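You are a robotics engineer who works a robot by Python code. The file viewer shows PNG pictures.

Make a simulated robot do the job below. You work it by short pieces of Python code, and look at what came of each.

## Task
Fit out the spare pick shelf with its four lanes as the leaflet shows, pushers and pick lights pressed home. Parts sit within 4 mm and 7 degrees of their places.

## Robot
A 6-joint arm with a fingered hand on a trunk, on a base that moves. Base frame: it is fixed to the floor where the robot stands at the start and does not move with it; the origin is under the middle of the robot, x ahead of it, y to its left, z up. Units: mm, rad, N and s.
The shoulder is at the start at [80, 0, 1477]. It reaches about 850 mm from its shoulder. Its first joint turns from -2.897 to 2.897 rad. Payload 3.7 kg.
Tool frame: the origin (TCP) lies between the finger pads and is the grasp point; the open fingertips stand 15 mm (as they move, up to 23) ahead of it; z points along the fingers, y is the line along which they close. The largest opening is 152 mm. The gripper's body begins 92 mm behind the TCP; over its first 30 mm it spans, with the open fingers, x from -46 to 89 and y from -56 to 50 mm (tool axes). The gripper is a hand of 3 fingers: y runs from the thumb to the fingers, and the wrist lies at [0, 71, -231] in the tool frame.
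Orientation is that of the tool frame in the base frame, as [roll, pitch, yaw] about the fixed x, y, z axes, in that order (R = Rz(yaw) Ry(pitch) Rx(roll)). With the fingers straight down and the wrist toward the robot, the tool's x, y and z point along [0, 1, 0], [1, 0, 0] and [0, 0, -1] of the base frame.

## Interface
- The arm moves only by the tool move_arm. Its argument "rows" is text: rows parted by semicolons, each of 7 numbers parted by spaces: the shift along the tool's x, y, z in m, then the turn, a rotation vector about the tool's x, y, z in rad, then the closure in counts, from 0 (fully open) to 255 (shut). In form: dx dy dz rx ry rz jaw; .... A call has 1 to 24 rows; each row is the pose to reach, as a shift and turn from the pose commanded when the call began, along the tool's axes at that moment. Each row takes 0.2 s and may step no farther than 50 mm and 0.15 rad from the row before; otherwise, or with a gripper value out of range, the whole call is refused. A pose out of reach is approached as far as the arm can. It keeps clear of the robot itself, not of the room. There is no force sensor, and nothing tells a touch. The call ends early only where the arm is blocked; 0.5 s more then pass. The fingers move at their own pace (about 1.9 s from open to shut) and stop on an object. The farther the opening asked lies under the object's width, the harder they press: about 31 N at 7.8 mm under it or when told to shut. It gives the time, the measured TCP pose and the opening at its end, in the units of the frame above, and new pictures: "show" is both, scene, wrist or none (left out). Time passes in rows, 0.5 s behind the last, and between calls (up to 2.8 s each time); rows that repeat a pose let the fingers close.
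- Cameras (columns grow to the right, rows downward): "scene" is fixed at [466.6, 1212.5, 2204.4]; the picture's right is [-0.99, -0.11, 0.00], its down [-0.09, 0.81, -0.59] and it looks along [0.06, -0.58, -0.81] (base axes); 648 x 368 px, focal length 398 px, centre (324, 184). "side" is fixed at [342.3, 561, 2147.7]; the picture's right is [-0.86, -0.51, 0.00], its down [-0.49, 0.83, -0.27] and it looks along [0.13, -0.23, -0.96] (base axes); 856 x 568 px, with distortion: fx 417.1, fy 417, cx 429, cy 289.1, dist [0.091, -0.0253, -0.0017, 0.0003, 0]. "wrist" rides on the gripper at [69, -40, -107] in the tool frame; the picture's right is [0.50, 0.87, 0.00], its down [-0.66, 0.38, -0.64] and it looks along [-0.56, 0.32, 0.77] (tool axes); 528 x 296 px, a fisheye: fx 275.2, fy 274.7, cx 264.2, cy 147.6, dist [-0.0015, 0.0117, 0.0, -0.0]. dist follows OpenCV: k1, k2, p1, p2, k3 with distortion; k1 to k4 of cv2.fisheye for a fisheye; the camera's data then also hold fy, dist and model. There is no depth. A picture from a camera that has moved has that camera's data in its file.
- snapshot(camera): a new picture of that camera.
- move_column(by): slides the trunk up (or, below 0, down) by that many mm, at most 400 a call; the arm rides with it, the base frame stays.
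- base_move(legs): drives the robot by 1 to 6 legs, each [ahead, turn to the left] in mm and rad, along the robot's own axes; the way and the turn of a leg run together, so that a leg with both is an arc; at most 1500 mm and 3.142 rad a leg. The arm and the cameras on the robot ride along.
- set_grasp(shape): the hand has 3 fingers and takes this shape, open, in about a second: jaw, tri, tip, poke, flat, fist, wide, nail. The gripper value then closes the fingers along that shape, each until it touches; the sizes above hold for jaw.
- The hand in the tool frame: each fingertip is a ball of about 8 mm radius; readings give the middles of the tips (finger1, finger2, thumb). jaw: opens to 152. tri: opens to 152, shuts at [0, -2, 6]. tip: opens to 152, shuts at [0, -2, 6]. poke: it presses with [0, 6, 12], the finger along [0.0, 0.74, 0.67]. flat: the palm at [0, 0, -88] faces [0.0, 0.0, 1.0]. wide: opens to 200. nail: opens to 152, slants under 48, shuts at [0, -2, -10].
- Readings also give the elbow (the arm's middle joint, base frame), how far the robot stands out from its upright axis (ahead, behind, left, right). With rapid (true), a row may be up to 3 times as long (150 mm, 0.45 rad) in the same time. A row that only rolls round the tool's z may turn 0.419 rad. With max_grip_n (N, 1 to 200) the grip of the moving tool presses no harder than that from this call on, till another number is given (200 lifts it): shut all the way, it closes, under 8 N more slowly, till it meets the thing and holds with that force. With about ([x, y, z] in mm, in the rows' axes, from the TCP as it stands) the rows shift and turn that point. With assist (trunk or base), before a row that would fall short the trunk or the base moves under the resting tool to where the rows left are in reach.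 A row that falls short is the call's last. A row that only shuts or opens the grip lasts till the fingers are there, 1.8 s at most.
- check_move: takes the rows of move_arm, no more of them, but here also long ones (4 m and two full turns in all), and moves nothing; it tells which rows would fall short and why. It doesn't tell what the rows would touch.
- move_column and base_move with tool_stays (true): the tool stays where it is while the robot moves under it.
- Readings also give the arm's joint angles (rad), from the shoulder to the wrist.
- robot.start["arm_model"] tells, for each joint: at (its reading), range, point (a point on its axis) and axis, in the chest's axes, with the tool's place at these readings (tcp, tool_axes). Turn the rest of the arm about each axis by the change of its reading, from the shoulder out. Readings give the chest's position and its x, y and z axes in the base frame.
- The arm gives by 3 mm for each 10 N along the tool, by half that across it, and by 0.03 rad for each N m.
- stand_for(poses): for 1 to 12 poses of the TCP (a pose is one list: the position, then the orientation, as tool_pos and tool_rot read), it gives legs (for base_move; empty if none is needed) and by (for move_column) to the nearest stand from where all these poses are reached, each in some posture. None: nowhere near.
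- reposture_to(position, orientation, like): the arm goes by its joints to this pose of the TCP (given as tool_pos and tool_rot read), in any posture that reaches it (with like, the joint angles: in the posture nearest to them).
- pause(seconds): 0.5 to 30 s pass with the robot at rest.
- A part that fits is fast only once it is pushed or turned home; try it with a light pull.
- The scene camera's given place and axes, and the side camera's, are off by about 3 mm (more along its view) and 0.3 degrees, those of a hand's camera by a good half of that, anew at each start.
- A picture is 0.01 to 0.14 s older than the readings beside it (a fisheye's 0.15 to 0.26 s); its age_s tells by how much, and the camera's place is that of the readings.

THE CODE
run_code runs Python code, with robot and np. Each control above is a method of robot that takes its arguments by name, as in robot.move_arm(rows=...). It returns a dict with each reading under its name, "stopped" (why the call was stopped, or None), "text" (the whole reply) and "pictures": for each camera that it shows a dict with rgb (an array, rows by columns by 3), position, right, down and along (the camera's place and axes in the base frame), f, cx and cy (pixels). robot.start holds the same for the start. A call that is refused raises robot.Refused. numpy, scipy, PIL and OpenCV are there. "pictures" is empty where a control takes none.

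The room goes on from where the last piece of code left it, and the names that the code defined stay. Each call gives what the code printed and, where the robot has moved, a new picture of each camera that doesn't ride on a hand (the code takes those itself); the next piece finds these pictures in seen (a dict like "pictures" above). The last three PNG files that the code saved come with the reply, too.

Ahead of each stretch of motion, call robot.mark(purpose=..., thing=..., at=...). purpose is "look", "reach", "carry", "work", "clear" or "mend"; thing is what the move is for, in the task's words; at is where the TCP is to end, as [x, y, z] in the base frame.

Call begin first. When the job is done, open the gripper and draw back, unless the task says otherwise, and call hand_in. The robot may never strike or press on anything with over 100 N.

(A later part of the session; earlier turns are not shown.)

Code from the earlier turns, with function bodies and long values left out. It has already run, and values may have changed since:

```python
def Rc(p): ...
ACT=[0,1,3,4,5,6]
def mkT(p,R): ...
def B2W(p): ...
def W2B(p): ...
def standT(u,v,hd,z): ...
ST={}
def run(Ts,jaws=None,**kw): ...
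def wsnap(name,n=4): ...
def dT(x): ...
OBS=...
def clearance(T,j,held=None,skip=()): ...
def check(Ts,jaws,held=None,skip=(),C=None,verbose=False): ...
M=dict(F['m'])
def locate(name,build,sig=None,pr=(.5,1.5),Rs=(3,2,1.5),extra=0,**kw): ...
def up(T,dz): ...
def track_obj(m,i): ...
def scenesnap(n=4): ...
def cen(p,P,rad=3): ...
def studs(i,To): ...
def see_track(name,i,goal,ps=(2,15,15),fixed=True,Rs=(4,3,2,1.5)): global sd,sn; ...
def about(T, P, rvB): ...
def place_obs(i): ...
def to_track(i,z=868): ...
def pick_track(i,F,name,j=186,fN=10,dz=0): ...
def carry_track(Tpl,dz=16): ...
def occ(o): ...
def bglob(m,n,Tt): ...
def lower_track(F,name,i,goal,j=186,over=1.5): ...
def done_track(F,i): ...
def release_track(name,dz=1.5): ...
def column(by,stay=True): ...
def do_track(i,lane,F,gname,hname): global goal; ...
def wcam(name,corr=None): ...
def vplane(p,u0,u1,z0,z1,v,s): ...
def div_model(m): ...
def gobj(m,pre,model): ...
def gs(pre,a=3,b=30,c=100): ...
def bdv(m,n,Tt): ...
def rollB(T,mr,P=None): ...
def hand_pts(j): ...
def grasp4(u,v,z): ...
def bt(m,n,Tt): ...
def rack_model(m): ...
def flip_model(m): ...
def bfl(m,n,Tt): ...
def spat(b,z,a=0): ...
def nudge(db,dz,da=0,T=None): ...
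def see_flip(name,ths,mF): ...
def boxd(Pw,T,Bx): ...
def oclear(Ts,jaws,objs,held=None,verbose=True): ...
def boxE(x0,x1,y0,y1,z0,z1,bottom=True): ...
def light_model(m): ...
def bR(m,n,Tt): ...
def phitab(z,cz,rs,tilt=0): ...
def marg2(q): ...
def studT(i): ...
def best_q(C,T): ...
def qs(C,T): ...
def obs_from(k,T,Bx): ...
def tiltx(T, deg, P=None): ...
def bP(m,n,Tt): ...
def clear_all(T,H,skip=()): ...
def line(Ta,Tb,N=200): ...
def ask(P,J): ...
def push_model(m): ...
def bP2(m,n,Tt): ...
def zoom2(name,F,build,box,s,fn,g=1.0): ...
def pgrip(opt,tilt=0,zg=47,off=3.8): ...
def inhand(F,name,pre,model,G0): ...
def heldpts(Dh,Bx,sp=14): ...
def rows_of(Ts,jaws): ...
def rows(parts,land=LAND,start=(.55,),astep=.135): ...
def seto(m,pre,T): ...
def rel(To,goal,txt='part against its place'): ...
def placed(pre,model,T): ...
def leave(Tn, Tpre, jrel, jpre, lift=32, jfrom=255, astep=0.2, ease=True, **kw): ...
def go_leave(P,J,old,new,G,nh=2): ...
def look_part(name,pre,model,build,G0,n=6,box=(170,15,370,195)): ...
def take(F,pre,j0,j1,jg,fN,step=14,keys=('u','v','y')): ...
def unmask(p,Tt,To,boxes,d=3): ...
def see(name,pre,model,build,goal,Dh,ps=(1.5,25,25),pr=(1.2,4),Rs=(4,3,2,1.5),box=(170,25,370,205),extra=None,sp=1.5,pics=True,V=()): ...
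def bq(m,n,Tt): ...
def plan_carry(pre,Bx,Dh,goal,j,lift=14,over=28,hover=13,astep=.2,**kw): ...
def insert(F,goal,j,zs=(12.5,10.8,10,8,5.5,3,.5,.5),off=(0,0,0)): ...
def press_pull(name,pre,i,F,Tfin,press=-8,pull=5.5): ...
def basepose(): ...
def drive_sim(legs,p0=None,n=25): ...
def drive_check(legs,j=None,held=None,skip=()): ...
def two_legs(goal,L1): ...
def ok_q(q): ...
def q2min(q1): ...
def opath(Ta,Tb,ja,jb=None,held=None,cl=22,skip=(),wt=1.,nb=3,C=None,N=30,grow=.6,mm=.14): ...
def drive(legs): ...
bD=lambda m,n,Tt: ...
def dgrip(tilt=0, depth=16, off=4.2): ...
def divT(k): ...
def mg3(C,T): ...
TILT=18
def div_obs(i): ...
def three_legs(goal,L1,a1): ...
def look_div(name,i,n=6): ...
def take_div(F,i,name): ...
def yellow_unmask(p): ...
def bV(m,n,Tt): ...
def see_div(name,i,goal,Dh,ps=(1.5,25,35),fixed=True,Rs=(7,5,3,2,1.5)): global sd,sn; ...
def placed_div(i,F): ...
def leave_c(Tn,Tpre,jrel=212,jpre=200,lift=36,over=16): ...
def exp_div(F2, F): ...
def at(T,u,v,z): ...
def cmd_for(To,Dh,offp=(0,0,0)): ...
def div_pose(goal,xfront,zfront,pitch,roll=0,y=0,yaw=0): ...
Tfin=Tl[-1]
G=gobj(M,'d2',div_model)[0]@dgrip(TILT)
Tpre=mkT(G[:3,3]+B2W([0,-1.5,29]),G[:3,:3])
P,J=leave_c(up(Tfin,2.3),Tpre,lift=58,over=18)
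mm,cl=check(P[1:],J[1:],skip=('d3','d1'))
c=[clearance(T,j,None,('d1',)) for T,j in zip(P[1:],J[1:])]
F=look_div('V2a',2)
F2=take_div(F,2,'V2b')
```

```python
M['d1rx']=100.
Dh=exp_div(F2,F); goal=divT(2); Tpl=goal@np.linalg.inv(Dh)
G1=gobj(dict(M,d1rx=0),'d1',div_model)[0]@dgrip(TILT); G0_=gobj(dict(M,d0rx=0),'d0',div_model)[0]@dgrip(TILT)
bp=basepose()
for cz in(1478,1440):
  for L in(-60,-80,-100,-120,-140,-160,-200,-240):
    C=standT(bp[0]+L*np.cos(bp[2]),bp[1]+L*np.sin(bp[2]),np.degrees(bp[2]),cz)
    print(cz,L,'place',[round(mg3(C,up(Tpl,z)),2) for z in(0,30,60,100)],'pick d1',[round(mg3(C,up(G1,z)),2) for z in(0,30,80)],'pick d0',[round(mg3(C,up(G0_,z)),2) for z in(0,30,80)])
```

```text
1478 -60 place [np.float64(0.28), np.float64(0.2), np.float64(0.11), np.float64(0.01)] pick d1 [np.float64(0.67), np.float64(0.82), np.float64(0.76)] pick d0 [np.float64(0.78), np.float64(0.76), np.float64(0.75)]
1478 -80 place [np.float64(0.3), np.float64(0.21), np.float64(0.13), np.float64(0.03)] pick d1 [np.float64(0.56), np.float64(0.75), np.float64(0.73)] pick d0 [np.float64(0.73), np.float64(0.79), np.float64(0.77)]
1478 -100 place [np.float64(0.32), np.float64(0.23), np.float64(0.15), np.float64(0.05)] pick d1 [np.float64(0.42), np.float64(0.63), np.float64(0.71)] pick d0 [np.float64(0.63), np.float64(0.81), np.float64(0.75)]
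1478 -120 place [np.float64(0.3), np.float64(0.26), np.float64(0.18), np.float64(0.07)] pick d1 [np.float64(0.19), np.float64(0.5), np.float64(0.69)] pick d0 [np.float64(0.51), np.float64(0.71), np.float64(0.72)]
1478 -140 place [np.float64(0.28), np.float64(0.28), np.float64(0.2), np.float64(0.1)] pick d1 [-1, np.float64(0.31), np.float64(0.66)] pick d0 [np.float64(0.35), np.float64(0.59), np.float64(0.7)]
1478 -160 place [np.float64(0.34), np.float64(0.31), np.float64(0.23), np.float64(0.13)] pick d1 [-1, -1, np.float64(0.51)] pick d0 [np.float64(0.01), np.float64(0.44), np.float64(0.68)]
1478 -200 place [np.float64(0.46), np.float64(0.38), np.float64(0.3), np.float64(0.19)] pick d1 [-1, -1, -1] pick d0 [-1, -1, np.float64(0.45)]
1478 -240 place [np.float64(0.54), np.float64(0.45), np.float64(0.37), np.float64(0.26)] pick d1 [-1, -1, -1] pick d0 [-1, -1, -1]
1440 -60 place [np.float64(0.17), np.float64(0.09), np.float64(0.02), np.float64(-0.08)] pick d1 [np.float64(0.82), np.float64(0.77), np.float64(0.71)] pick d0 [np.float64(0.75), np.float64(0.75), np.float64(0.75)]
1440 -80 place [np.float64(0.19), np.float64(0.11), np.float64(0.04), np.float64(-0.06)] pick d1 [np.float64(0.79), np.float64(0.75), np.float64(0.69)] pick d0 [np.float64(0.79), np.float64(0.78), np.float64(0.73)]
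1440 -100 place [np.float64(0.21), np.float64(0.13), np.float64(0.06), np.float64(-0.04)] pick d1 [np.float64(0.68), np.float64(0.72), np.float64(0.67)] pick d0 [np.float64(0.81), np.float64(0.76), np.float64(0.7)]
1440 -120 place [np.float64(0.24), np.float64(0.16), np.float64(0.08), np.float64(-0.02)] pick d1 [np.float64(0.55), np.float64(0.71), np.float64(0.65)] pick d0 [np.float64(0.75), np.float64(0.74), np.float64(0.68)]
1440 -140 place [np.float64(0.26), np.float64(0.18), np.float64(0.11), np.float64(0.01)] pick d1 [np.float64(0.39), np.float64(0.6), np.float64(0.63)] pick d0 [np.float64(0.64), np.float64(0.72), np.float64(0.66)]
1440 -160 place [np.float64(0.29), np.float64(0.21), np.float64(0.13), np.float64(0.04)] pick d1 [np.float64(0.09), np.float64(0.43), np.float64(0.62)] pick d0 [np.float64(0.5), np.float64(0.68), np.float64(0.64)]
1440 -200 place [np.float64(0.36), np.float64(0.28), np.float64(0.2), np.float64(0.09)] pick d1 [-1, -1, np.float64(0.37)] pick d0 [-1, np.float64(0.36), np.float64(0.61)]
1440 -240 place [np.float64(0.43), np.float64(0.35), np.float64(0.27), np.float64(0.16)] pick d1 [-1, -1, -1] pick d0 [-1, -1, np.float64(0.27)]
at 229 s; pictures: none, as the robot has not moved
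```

```python
div_obs(1); div_obs(0); OBS.pop('d2',None)
Bx=div_model(M)[1]; HP=heldpts(Dh,Bx)
def base_after(L): 
    bp=basepose(); return standT(bp[0]+L*np.cos(bp[2]),bp[1]+L*np.sin(bp[2]),np.degrees(bp[2]),ST['C'][2,3])
L=-110; C2=base_after(L); Sh=C2@np.linalg.inv(ST['C'])
Tl=up(ST['cmd'],92); Ta=Sh@Tl
Th=goal@dT([-1,0,0,0,0,0])@np.linalg.inv(Dh); Tb=up(Th,72); Tc_=up(Th,33)
D=opath(Ta,Tb,255,held=HP,C=C2,grow=.35,cl=18,mm=.1)
P=rows([(D,46),(line(Tb,Tc_),22)],astep=.14)
def checkC(P,J,C,held=None,skip=()):
    if np.isscalar(J): J=[J]*len(P)
    for i,(T,j) in enumerate(zip(P,J)):
        q=best_q(C,T); print(i,W2B(T[:3,3]).round(0),'tilt %.0f'%np.degrees(np.arccos(-T[2,2])),'m %.2f'%mg3(C,T),None if q is None else q[ACT].round(2),'%.0f %s'%clearance(T,j,held,skip))
checkC(P,255,C2,HP)
```

```text
0 [540. 704. 966.] tilt 15 m 0.78 [ 0.86  0.3   1.5   0.38 -1.16  2.18] 65 d0
1 [560. 665. 968.] tilt 12 m 0.74 [ 0.99  0.31  1.51  0.49 -1.27  2.08] 68 bar2
2 [576. 624. 973.] tilt 9 m 0.61 [ 1.12  0.33  1.51  0.57 -1.4   1.98] 71 bar2
3 [590. 582. 981.] tilt 7 m 0.46 [ 1.22  0.35  1.51  0.61 -1.54  1.89] 78 bar2
4 [602. 541. 992.] tilt 8 m 0.34 [ 1.31  0.37  1.53  0.62 -1.67  1.8 ] 69 back
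5 [ 612.  499. 1003.] tilt 9 m 0.24 [ 1.4   0.38  1.56  0.63 -1.77  1.72] 42 d4
6 [ 620.  457. 1013.] tilt 11 m 0.17 [ 1.5   0.38  1.61  0.63 -1.84  1.64] 22 pC
7 [ 623.  413. 1020.] tilt 13 m 0.13 [ 1.61  0.36  1.66  0.65 -1.88  1.57] 22 pC
8 [ 621.  369. 1022.] tilt 15 m 0.10 [ 1.72  0.33  1.71  0.68 -1.9   1.49] 40 pB
9 [ 611.  326. 1016.] tilt 17 m 0.10 [ 1.85  0.29  1.73  0.72 -1.91  1.4 ] 24 pB
10 [595. 290. 997.] tilt 18 m 0.11 [ 1.97  0.25  1.7   0.76 -1.89  1.29] 21 pB
11 [578. 268. 970.] tilt 18 m 0.14 [ 2.07  0.22  1.63  0.79 -1.87  1.2 ] 23 pD_
12 [578. 268. 949.] tilt 18 m 0.20 [ 2.07  0.21  1.56  0.77 -1.81  1.14] 20 back
13 [578. 268. 939.] tilt 18 m 0.22 [ 2.07  0.21  1.52  0.76 -1.78  1.11] 10 back
14 [578. 268. 935.] tilt 18 m 0.23 [ 2.07  0.21  1.51  0.76 -1.77  1.11] 7 back
15 [578. 268. 935.] tilt 18 m 0.23 [ 2.07  0.21  1.51  0.76 -1.77  1.1 ] 6 back
16 [578. 268. 935.] tilt 18 m 0.23 [ 2.07  0.21  1.51  0.76 -1.77  1.1 ] 6 back
at 229 s; pictures: none, as the robot has not moved
```

```python
robot.mark(purpose='carry',thing='divider',at=Tc_[:3,3].round().tolist())
T0=ST['cmd'].copy(); run([up(T0,z) for z in(6,18,40,70,88,92)],255)
print(ST['r']['opening'])
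O=drive_check([[L,0]],held=HP)
drive([[L,0]])
D=opath(ST['cmd'],Tb,255,held=HP,grow=.35,cl=18,mm=.1)
P=rows([(D,46),(line(Tb,Tc_),22)],astep=.14); mm,cl=check(P,255,HP); t=ask(P,255)
if 'every row is in reach' in t and cl>4:
    run(P,255); F=see_div('V2c',2,goal,Dh,ps=(2,30,40))
```

```text
t 231.1 at [527.3 836.  966. ] meas-cmd [ 0.4 -0.4 -0.1] [ 2. -5. -2.] open 2.3 chest 1478.0
2.3
ends [181.9 290.3] 90.7 column to bench edge 42 base centre to leg 542 hand 26 d1
t 232.9 stopped None tcpB [527.8 726.4 966. ] rot [3.14, -0.315, -0.192] open 1.8 q [0.778, 0.298, 0.0, 1.492, 0.311, -1.1, 2.222]
  tips [[6.6, 2.6, 5.0], [-5.7, 3.5, 5.5], [-0.4, -10.3, 6.0]] base [183.3 291.8] 90.8 chest z 1478.6
rows 17 margin 0.10 dq 0.13 clear 6 back@15
every row is in reach
fingertips at the last pose, as now bent (base frame): [[625.0, 150.0, 932.0], [614.0, 152.0, 928.0], [622.0, 164.0, 929.0]]
t 236.8 at [577.3 269.6 933.9] meas-cmd [-0.3  1.7 -1.1] [ 3. -0. -2.] open 1.9 chest 1478.6
d2u=579.45(0.57) d2v=273.09(0.33) d2z=884.33(0.92) d2y=-13.18(2.89) d2ry=-4.46(9.38) d2rx=-24.58(3.94)
   V2c n 3412 med 0.24 corr [ 0.2 -0.8  1.  -0.4 -0.7 -3. ]
   side n 1856 med 0.22 corr [-0.   0.1  0.2 -0.1  0.  -0.1]
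   scene n 1269 med 0.29 corr [ 0.   0.1  0.  -0.1  0.1 -0.1]
part against its place mm [-0.9   1.76 34.23] mrad [-24.6  -4.3 -11.1]
slip in hand mm [-0.65 -1.17  1.92] mrad [-25.8  -5.5 -12.3]
true-cmd (array([ 0.82,  2.86, -0.7 ]), array([1.2, 1.2, 1.3]))
bottom at the front and back comb [-116.9    3.    33.7] [113.1   0.5  34.7]
at 237 s; pictures: scene, side, a.png, b.png
```

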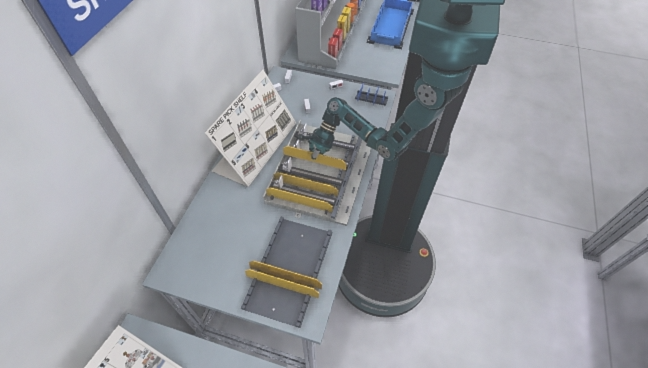

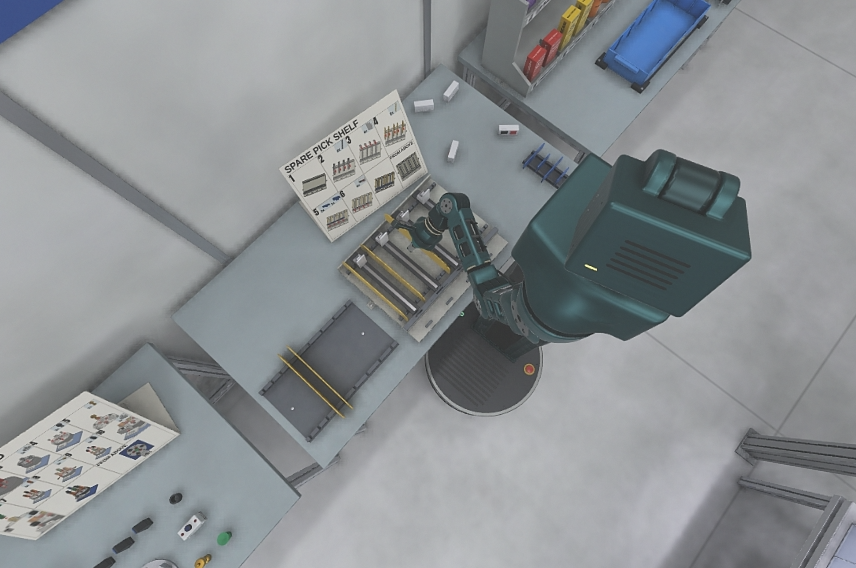

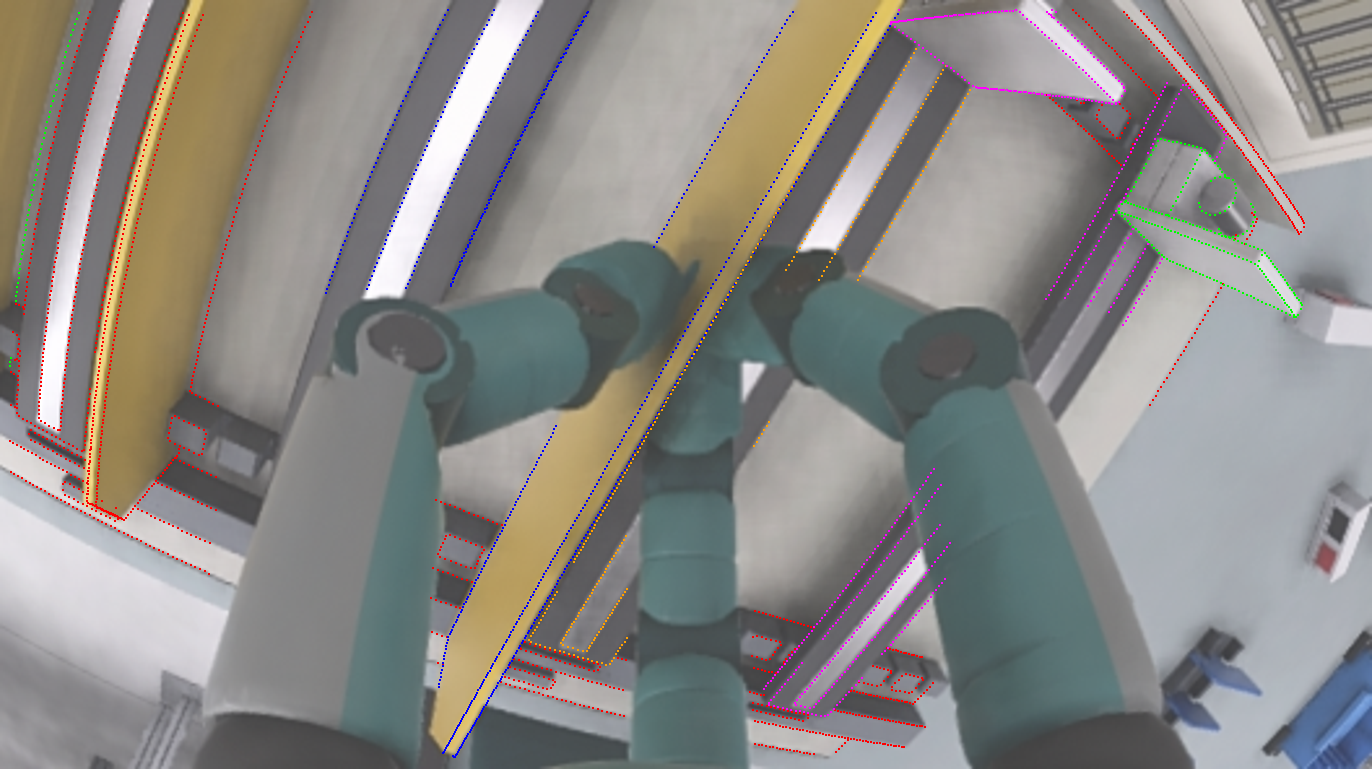

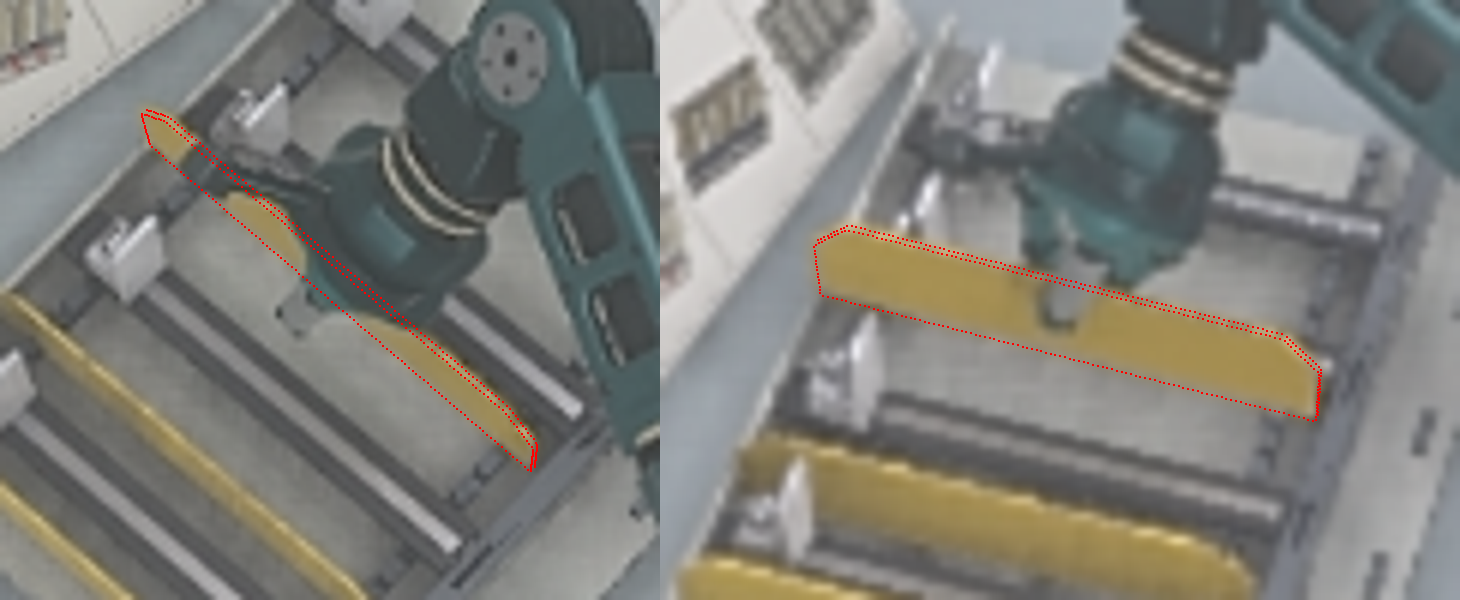

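```python
Dh=F['Dh']; Tfin=insert(F,goal,255,zs=(30,25,21.5,20.3,20.3),off=(-1.2,0,0))
F=see_div('V2d',2,goal,Dh,ps=(1,12,15))
```

```text
t 238.3 at [578.4 264.7 920.5] meas-cmd [ 0.8 -0.2 -0.5] [ 3.  1. -2.] open 2.7 chest 1478.6
d2u=579.73(0.50) d2v=269.60(0.26) d2z=870.54(0.66) d2y=-4.01(2.04) d2ry=2.16(7.02) d2rx=-0.04(3.66)
   V2d n 3269 med 0.25 corr [ 0.2 -0.4  0.2 -2.3  0.5 -0.8]
   side n 1872 med 0.22 corr [-0.   0.1  0.2 -0.1  0.  -0.1]
   scene n 1288 med 0.30 corr [ 0.   0.   0.  -0.   0.1 -0.1]
part against its place mm [-0.62 -1.72 20.43] mrad [-0.   2.2 -1.8]
slip in hand mm [ 0.19  0.02 -0.1 ] mrad [2.3 1.4 0.1]
true-cmd (array([ 1.24,  1.24, -0.46]), array([-1.1,  1.9, -0.7]))
bottom at the front and back comb [-116.6   -1.5   20.7] [113.4  -1.9  20.2]
at 238 s; pictures: scene, side, a.png, b.png
```

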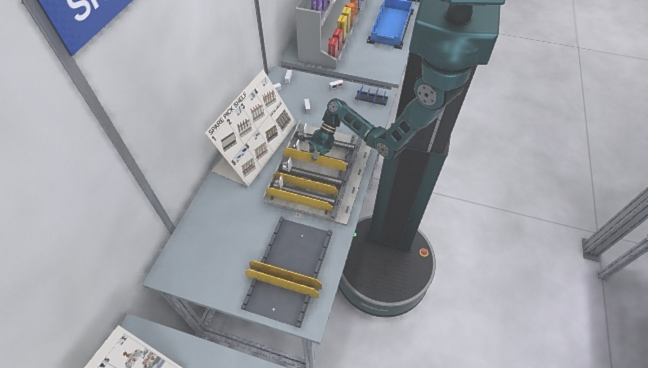

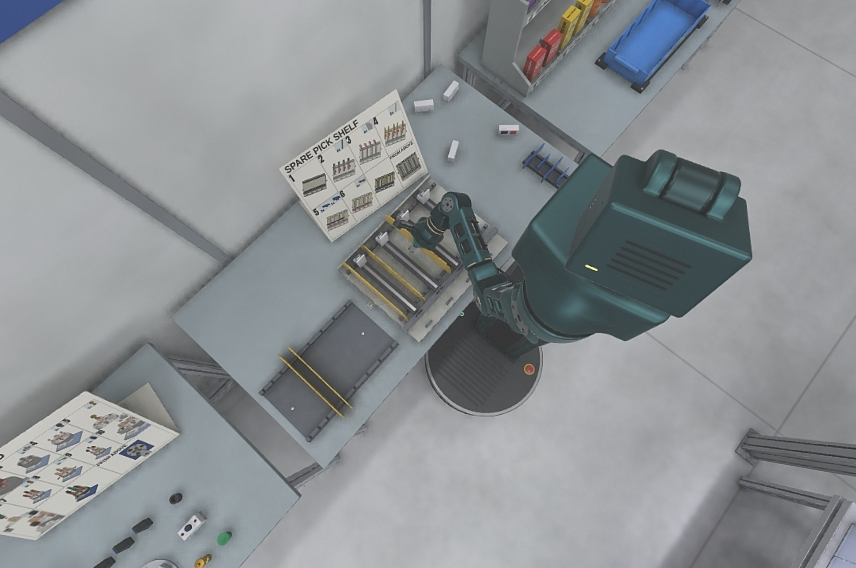

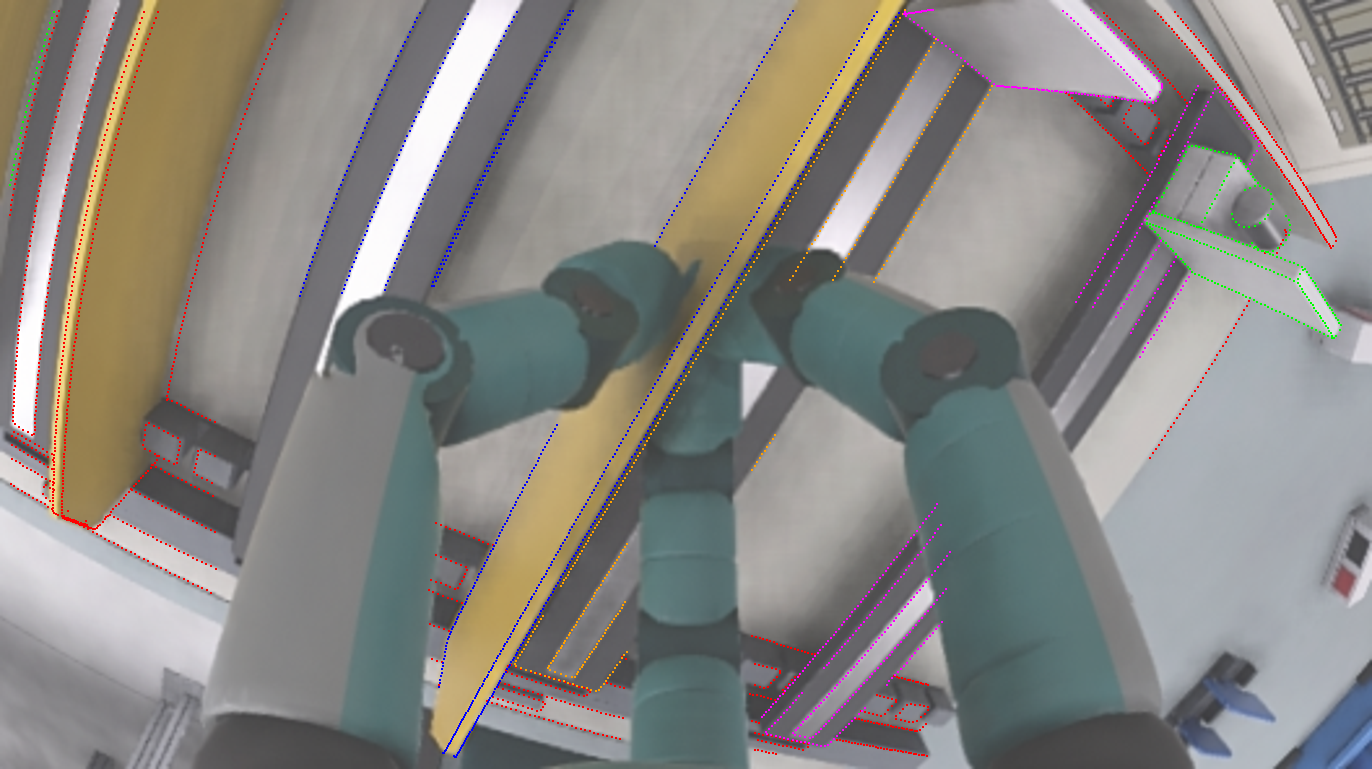

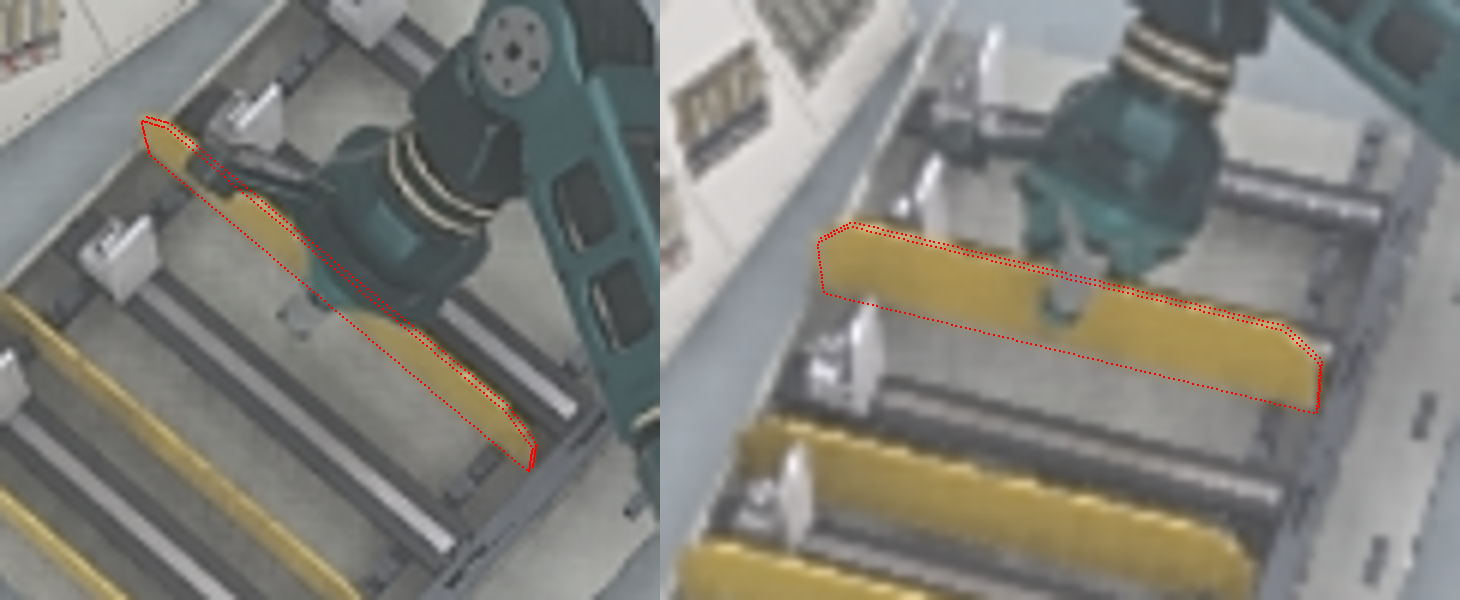

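```python
Dh=F['Dh']; Tfin=insert(F,goal,255,zs=(20,19,17.5,15,11,6.5,2.5,.7,.7),off=(.2,0,0))
F=see_div('V2e',2,goal,Dh,ps=(1,15,15))
```

```text
t 240.6 at [578.5 267.7 902.1] meas-cmd [0.1 1.1 0.8] [-0.  0. -2.] open 2.5 chest 1478.6
d2u=579.66(0.57) d2v=271.62(0.34) d2z=851.62(0.66) d2y=-3.03(2.44) d2ry=3.08(7.93) d2rx=0.09(4.65)
   V2e n 2915 med 0.27 corr [-0.   0.3  0.2 -0.4  1.4 -1.7]
   side n 1841 med 0.21 corr [-0.   0.1  0.2 -0.2 -0.  -0.1]
   scene n 1330 med 0.31 corr [ 0.   0.1  0.1 -0.1  0.1 -0.1]
part against its place mm [-0.69  0.29  1.52] mrad [ 0.1  3.1 -0.8]
slip in hand mm [-0.11  0.06  0.06] mrad [0.2 2.  0.8]
true-cmd (array([0.41, 1.47, 0.3 ]), array([-1.2,  0.8, -0.5]))
bottom at the front and back comb [-116.7    0.4    1.9] [113.3   0.2   1.2]
at 241 s; pictures: scene, side, a.png, b.png
```

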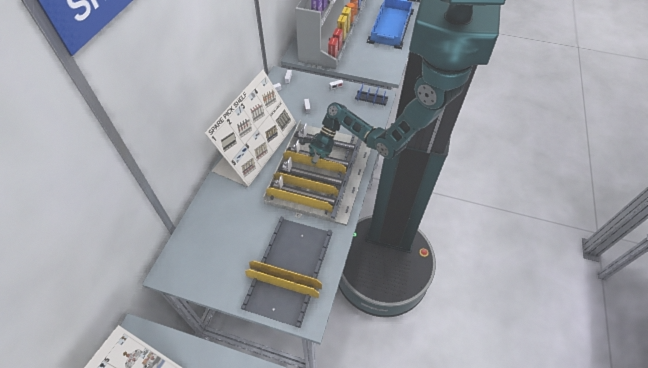

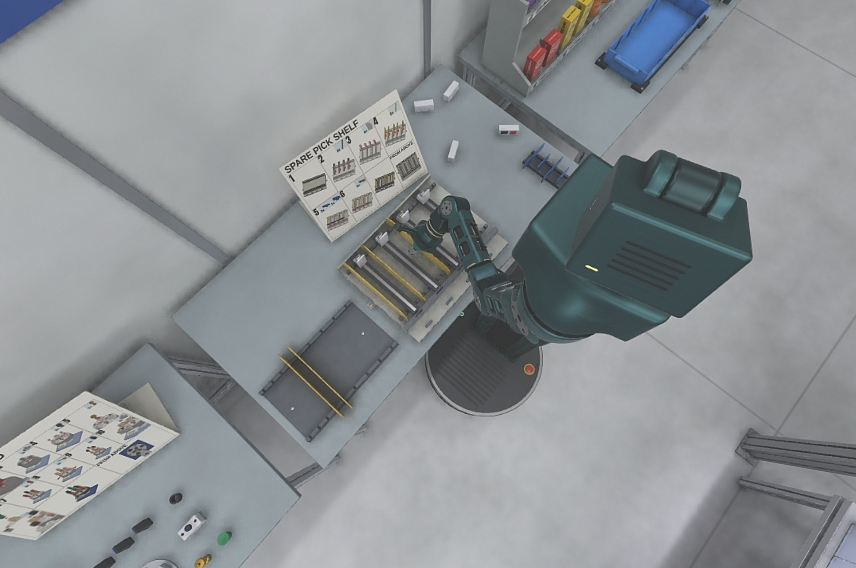

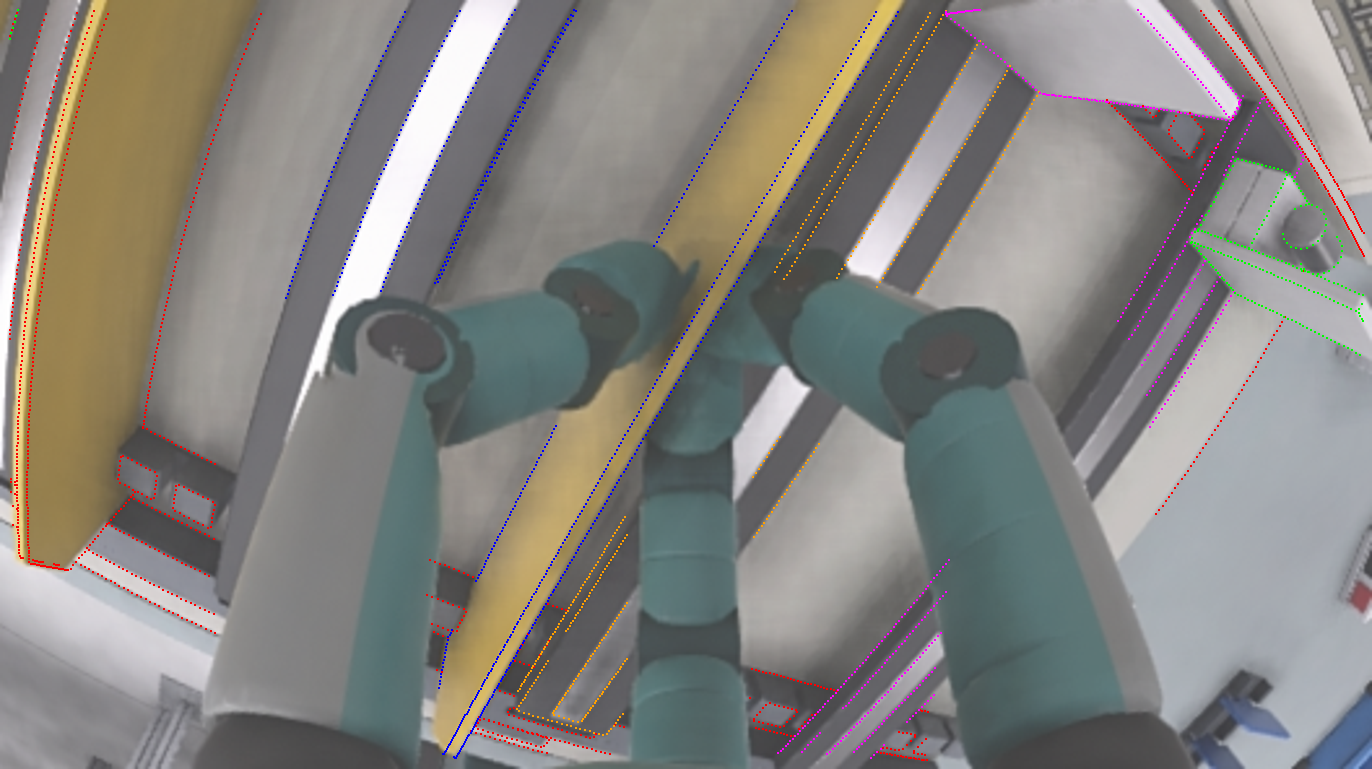

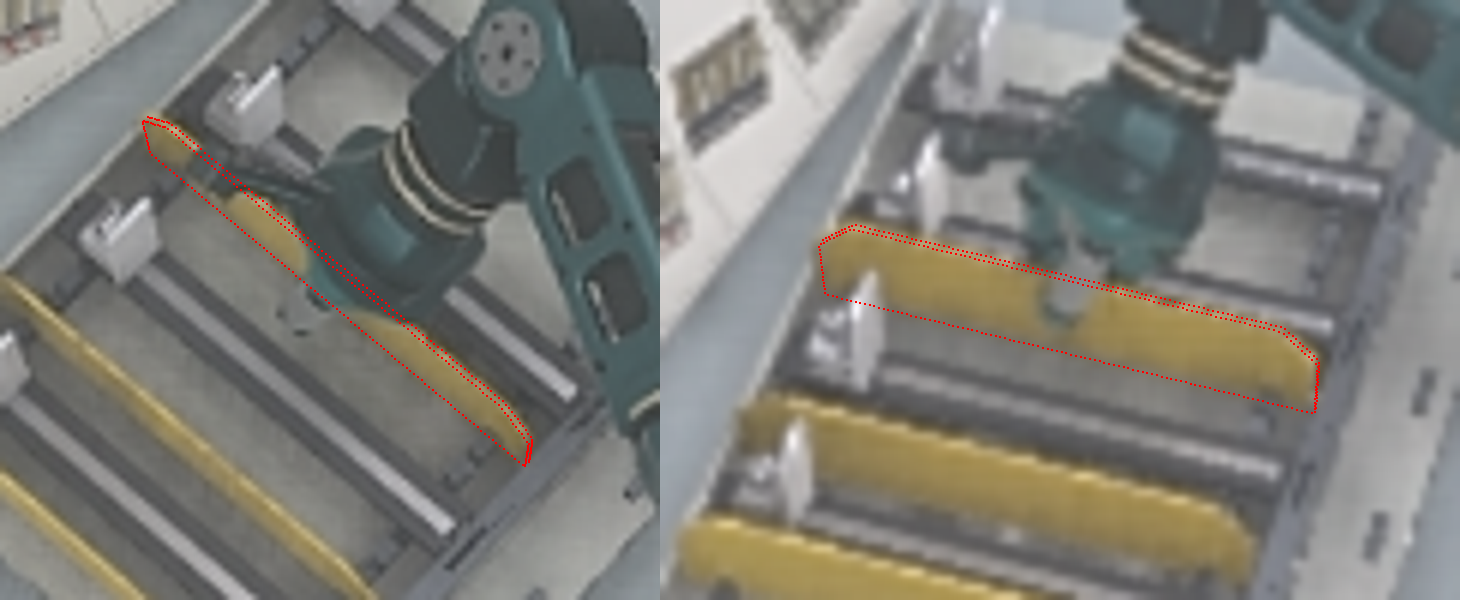

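```python
placed_div(2,F)
Fq=locate('V2b',lambda m,n,Tt:[o for o in bV(m,n,Tt)][:2]+[gobj(m,'d1',div_model),gobj(m,'d0',div_model),(F2['To'],*div_model(m))],{'d1rx':30,'d1v':1,'d0rx':10},pr=(1.5,4),sp=2,Rs=(6,4,3,2,1.5))
M['d1rx']=Fq['m']['d1rx']; M['d1v']=Fq['m']['d1v']
o1=gobj(M,'d1',div_model); o0=gobj(M,'d0',div_model)
for tl in(18,12):
  for roll in(0,-30,-60):
    G=o1[0]@mkT([0,0,46],np.eye(3))@dT([0,0,0,roll,0,0])@mkT([0,0,-46],np.eye(3))@dgrip(tl)
    print(tl,roll,qs(ST['C'],G),'%.2f'%mg3(ST['C'],G)); ax=o1[0][:3,2]
    oclear([mkT(G[:3,3]+ax*z,G[:3,:3]) for z in(29,20,10,5,0,0)],[200,203,208,212,212,255],[o1,o0])
```

```text
d1rx=80.89(5.95) d1v=809.96(0.31) d0rx=122.55(3.09)
   V2b n 1594 med 0.12 corr [ 0.4  0.1 -1.4  0.1  2.  -1. ]
18 0 m0.71 q4 0.74 q6 -0.52 q7 2.01 0.44
[[ 7.8  6.1  5.4  4.8  4.8 -5.8]
 [ 9.1  6.6  3.3  1.8 -1.1  4.1]]
18 -30 m0.68 q4 0.71 q6 -0.53 q7 2.05 0.41
[[ 8.2  6.3  5.2  4.6  4.6 -5.8]
 [ 9.1  6.8  4.1  2.4 -0.1  5.1]]
18 -60 m0.64 q4 0.68 q6 -0.54 q7 2.09 0.38
[[ 8.6  6.5  5.   4.4  4.4 -5.8]
 [ 9.   7.   5.   3.1  0.8  6.1]]
12 0 m0.60 q4 0.64 q6 -0.59 q7 1.93 0.34
[[ 8.8  6.1  5.4  4.8  4.8 -5.8]
 [ 9.7  7.4  5.   3.3  1.6  6.4]]
12 -30 m0.56 q4 0.60 q6 -0.59 q7 1.96 0.30
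[[ 9.2  6.2  5.2  4.6  4.6 -5.8]
 [ 9.8  7.7  5.6  4.2  2.3  7.4]]
12 -60 m0.51 q4 0.55 q6 -0.58 q7 1.99 0.25
[[ 9.5  6.3  5.1  4.5  4.5 -5.8]
 [ 9.9  8.1  6.2  5.1  3.1  8.5]]
at 241 s; pictures: none, as the robot has not moved
```

```python
RL=lambda roll,dy=0: mkT([0,dy,46],np.eye(3))@dT([0,0,0,roll,0,0])@mkT([0,0,-46],np.eye(3))
div_obs(1)
G=o1[0]@RL(-45,.8)@dgrip(TILT); Tpre=mkT(G[:3,3]+o1[0][:3,2]*29+B2W([0,-2,0]),G[:3,:3])
P,J=leave_c(up(Tfin,1.3),Tpre,lift=56,over=18); mm,cl=check(P[1:],J[1:],skip=('d2','d1','d0'))
c=[clearance(T,j,None) for T,j in zip(P[1:],J[1:])]; print([(round(a),b) for a,b in c]); t=ask(P,J)
if cl>10 and 'every row' in t:
    go_leave(P,J,'divider','divider',G,nh=2); F=look_div('V1a',1)
```

```text
rows 20 margin 0.17 dq 0.20 clear 8 trk1@0
[(5, 'd2'), (5, 'd2'), (10, 'd2'), (24, 'd2'), (39, 'd2'), (25, 'd3'), (15, 'd3'), (20, 'd4'), (11, 'd4'), (46, 'd4'), (83, 'd4'), (89, 'tracks'), (76, 'd0'), (40, 'd0'), (26, 'd0'), (13, 'd0'), (4, 'd0'), (1, 'd0'), (1, 'd0'), (1, 'd0')]
every row is in reach
fingertips at the last pose, as now bent (base frame): [[677.0, 680.0, 902.0], [665.0, 682.0, 898.0], [674.0, 694.0, 900.0]]
at 241 s; pictures: scene, side
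```

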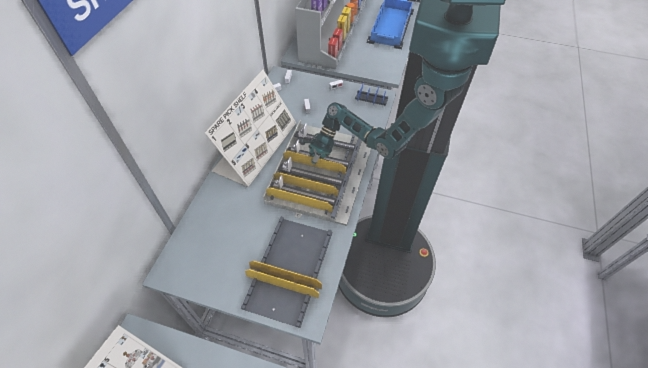

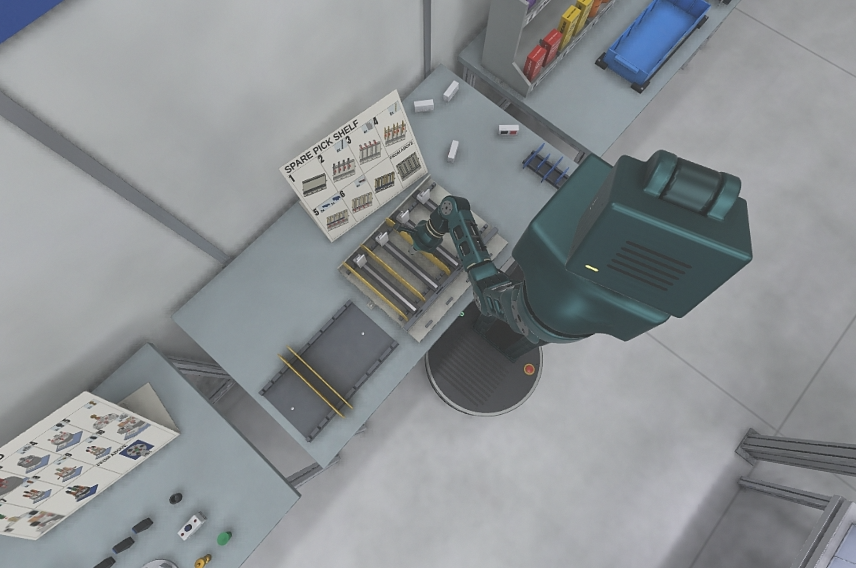

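```python
P,J=leave_c(up(Tfin,1.3),up(Tpre,1),lift=60,over=22); mm,cl=check(P[3:],J[3:],skip=('d2','d1','d0')); t=ask(P,J)
if cl>10 and 'every row' in t:
    go_leave(P,J,'divider','divider',G,nh=2); F=look_div('V1a',1)
```

```text
rows 18 margin 0.16 dq 0.20 clear 15 d4@6
every row is in reach
fingertips at the last pose, as now bent (base frame): [[677.0, 680.0, 903.0], [665.0, 683.0, 899.0], [674.0, 694.0, 901.0]]
t 242.1 at [578.8 265.6 901.9] meas-cmd [ 0.4 -1.  -0. ] [ 1.  2. -0.] open 26.7 chest 1478.6
t 246.3 at [528.9 799.6 904.8] meas-cmd [ 1.1  1.3 -0.9] [-1. -0.  1.] open 33.6 chest 1478.6
t 246.3 stopped None tcpB [528.9 799.6 904.8] rot [-3.105, -0.314, -0.203] open 33.6 q [0.681, 0.492, 0.0, 0.935, 0.358, -0.698, 2.18]
  tips [[20.7, 12.3, 5.4], [-20.6, 11.7, 5.9], [0.6, -24.9, 6.0]] base [183.3 291.9] 90.8 chest z 1478.6
d1u=529.01(0.29) d1v=809.89(0.24) d1y=-2.70(1.42) d1rx=78.57(3.63) d0rx=117.23(3.27)
   V1a n 1546 med 0.17 corr [ 0.9  0.5 -0.8  0.5  1.3  1.2]
true-cmd (array([1.39, 1.46, 0.87]), array([ 0. , -1.7, -0. ]))
hand against the grip mm [ 11.59  -0.56 -28.91] mrad [-40.5   1.7 -13.3]
at 246 s; pictures: scene, side, a.png
```

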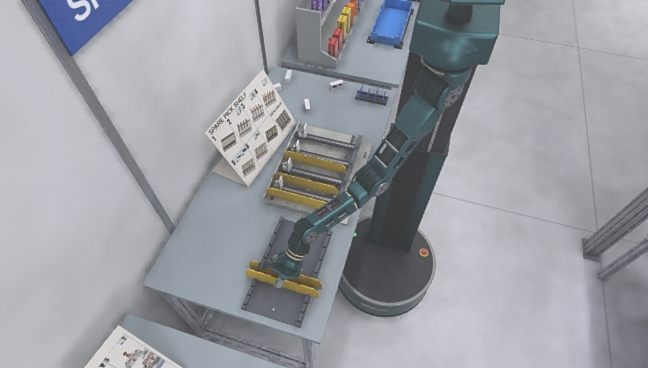

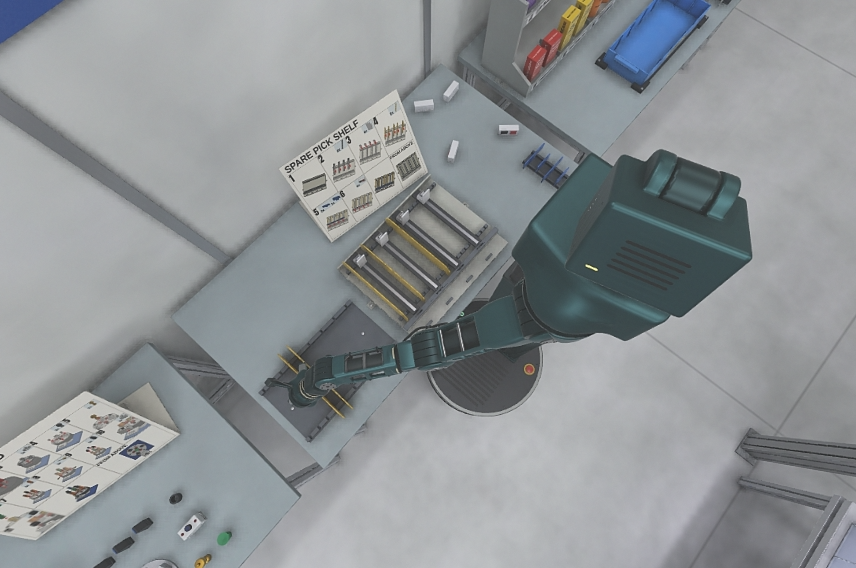

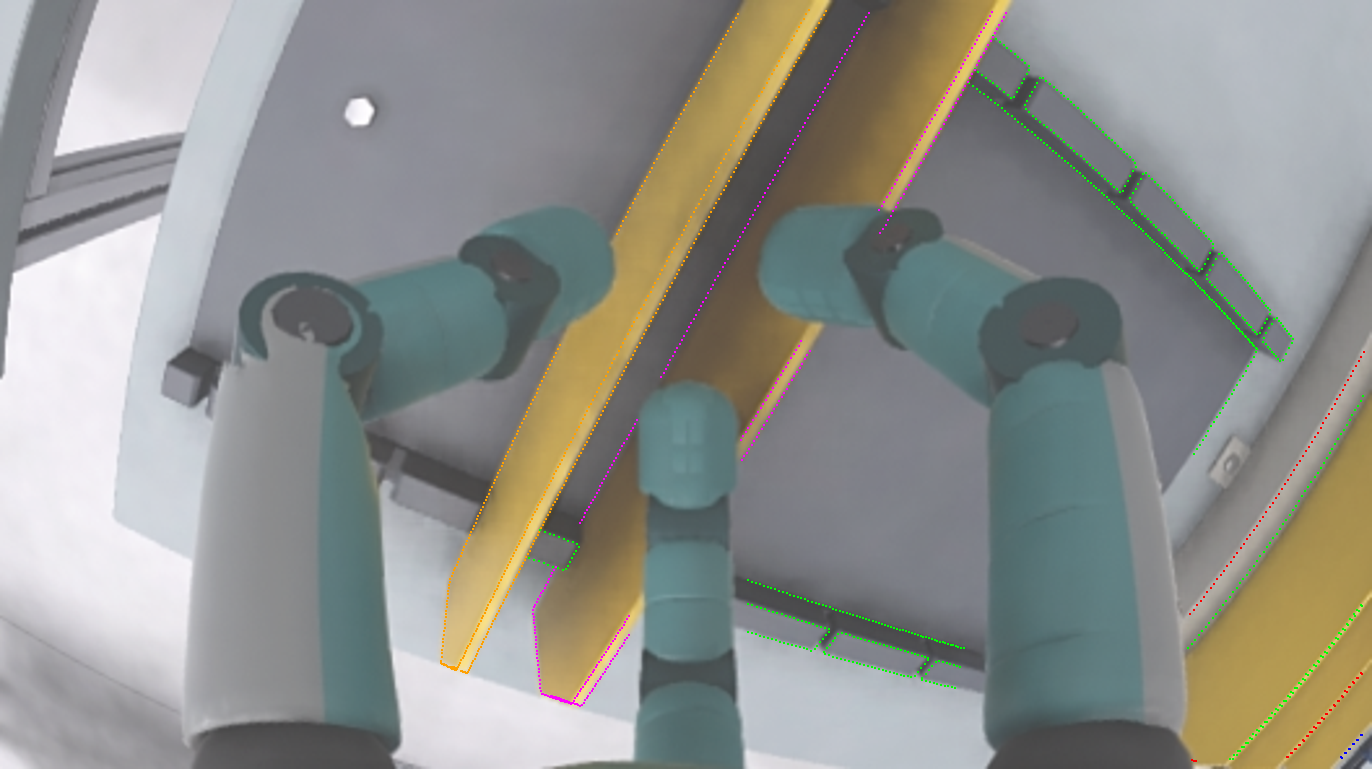

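```python
G0d=RL(-45,.8)@dgrip(TILT); F['G']=gobj(F['m'],'d1',div_model)[0]@G0d
take(F,'d1',200,214,255,20,keys=('u','v','y','rx')); wsnap('V1b',6)
F2=see('V1b','d1',div_model,bV,gobj(M,'d1',div_model)[0],np.linalg.inv(dgrip(TILT)),ps=(1.5,10,40),pr=(1.2,4),sp=2.5,box=(160,60,360,240),extra={'d0rx':20})
Dh=exp_div(F2,F); goal=divT(3); Tpl=goal@np.linalg.inv(Dh); rel(F2['Dh'],np.linalg.inv(dgrip(TILT)),'against the nominal grip')
G0_=gobj(M,'d0',div_model)[0]@RL(-30)@dgrip(TILT)
for L in(-30,-40,-50,-60,-80,-100):
    C=base_after(L)
    print(L,'place',[round(float(mg3(C,up(Tpl,z))),2) for z in(0,30,60,100)],'pick d0',[round(float(mg3(C,up(G0_,z))),2) for z in(0,30,80)])
```

```text
m0.67 q4 0.71 q6 -0.54 q7 2.08
t 249.4 at [526.7 800.8 874.9] meas-cmd [ 0.9 -0.4 -0. ] [ 1. -2.  1.] open 4.2 chest 1478.6
t 249.4 stopped None tcpB [526.7 800.8 874.9] rot [-3.105, -0.314, -0.203] open 4.2 q [0.672, 0.552, 0.0, 0.707, 0.443, -0.538, 2.079]
  tips [[6.0, 4.2, 5.9], [-6.8, 4.3, 4.1], [0.3, -11.2, 5.9]] base [183.3 291.9] 90.8 chest z 1478.6
d1u=528.97(1.23) d1v=809.69(0.28) d1z=824.12(0.95) d1y=-2.24(2.12) d1ry=0.00(7.63) d1rx=65.82(3.74) d0rx=121.84(3.32)
   V1b n 1182 med 0.12 corr [ 0.5 -0.8 -0.6  1.   0.9  1.2]
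part against its place mm [-0.03 -0.22 -0.25] mrad [-12.7   0.    0.5]
slip in hand mm [ 0.04  0.71 -0.48] mrad [29.2  1.3 -0.1]
true-cmd (array([1.26, 1.65, 1.09]), array([ 3. , -3. ,  0.4]))
against the nominal grip mm [ 0.04  0.71 -0.48] mrad [29.2  1.3 -0.1]
-30 place [0.28, 0.19, 0.11, 0.01] pick d0 [0.51, 0.71, 0.76]
-40 place [0.28, 0.2, 0.12, 0.01] pick d0 [0.43, 0.65, 0.75]
-50 place [0.29, 0.21, 0.12, 0.02] pick d0 [0.35, 0.59, 0.74]
-60 place [0.3, 0.22, 0.13, 0.03] pick d0 [0.23, 0.52, 0.73]
-80 place [0.31, 0.24, 0.16, 0.06] pick d0 [-1.0, 0.35, 0.69]
-100 place [0.28, 0.26, 0.18, 0.08] pick d0 [-1.0, -0.04, 0.56]
at 249 s; pictures: scene, side, a.png, b.png
```

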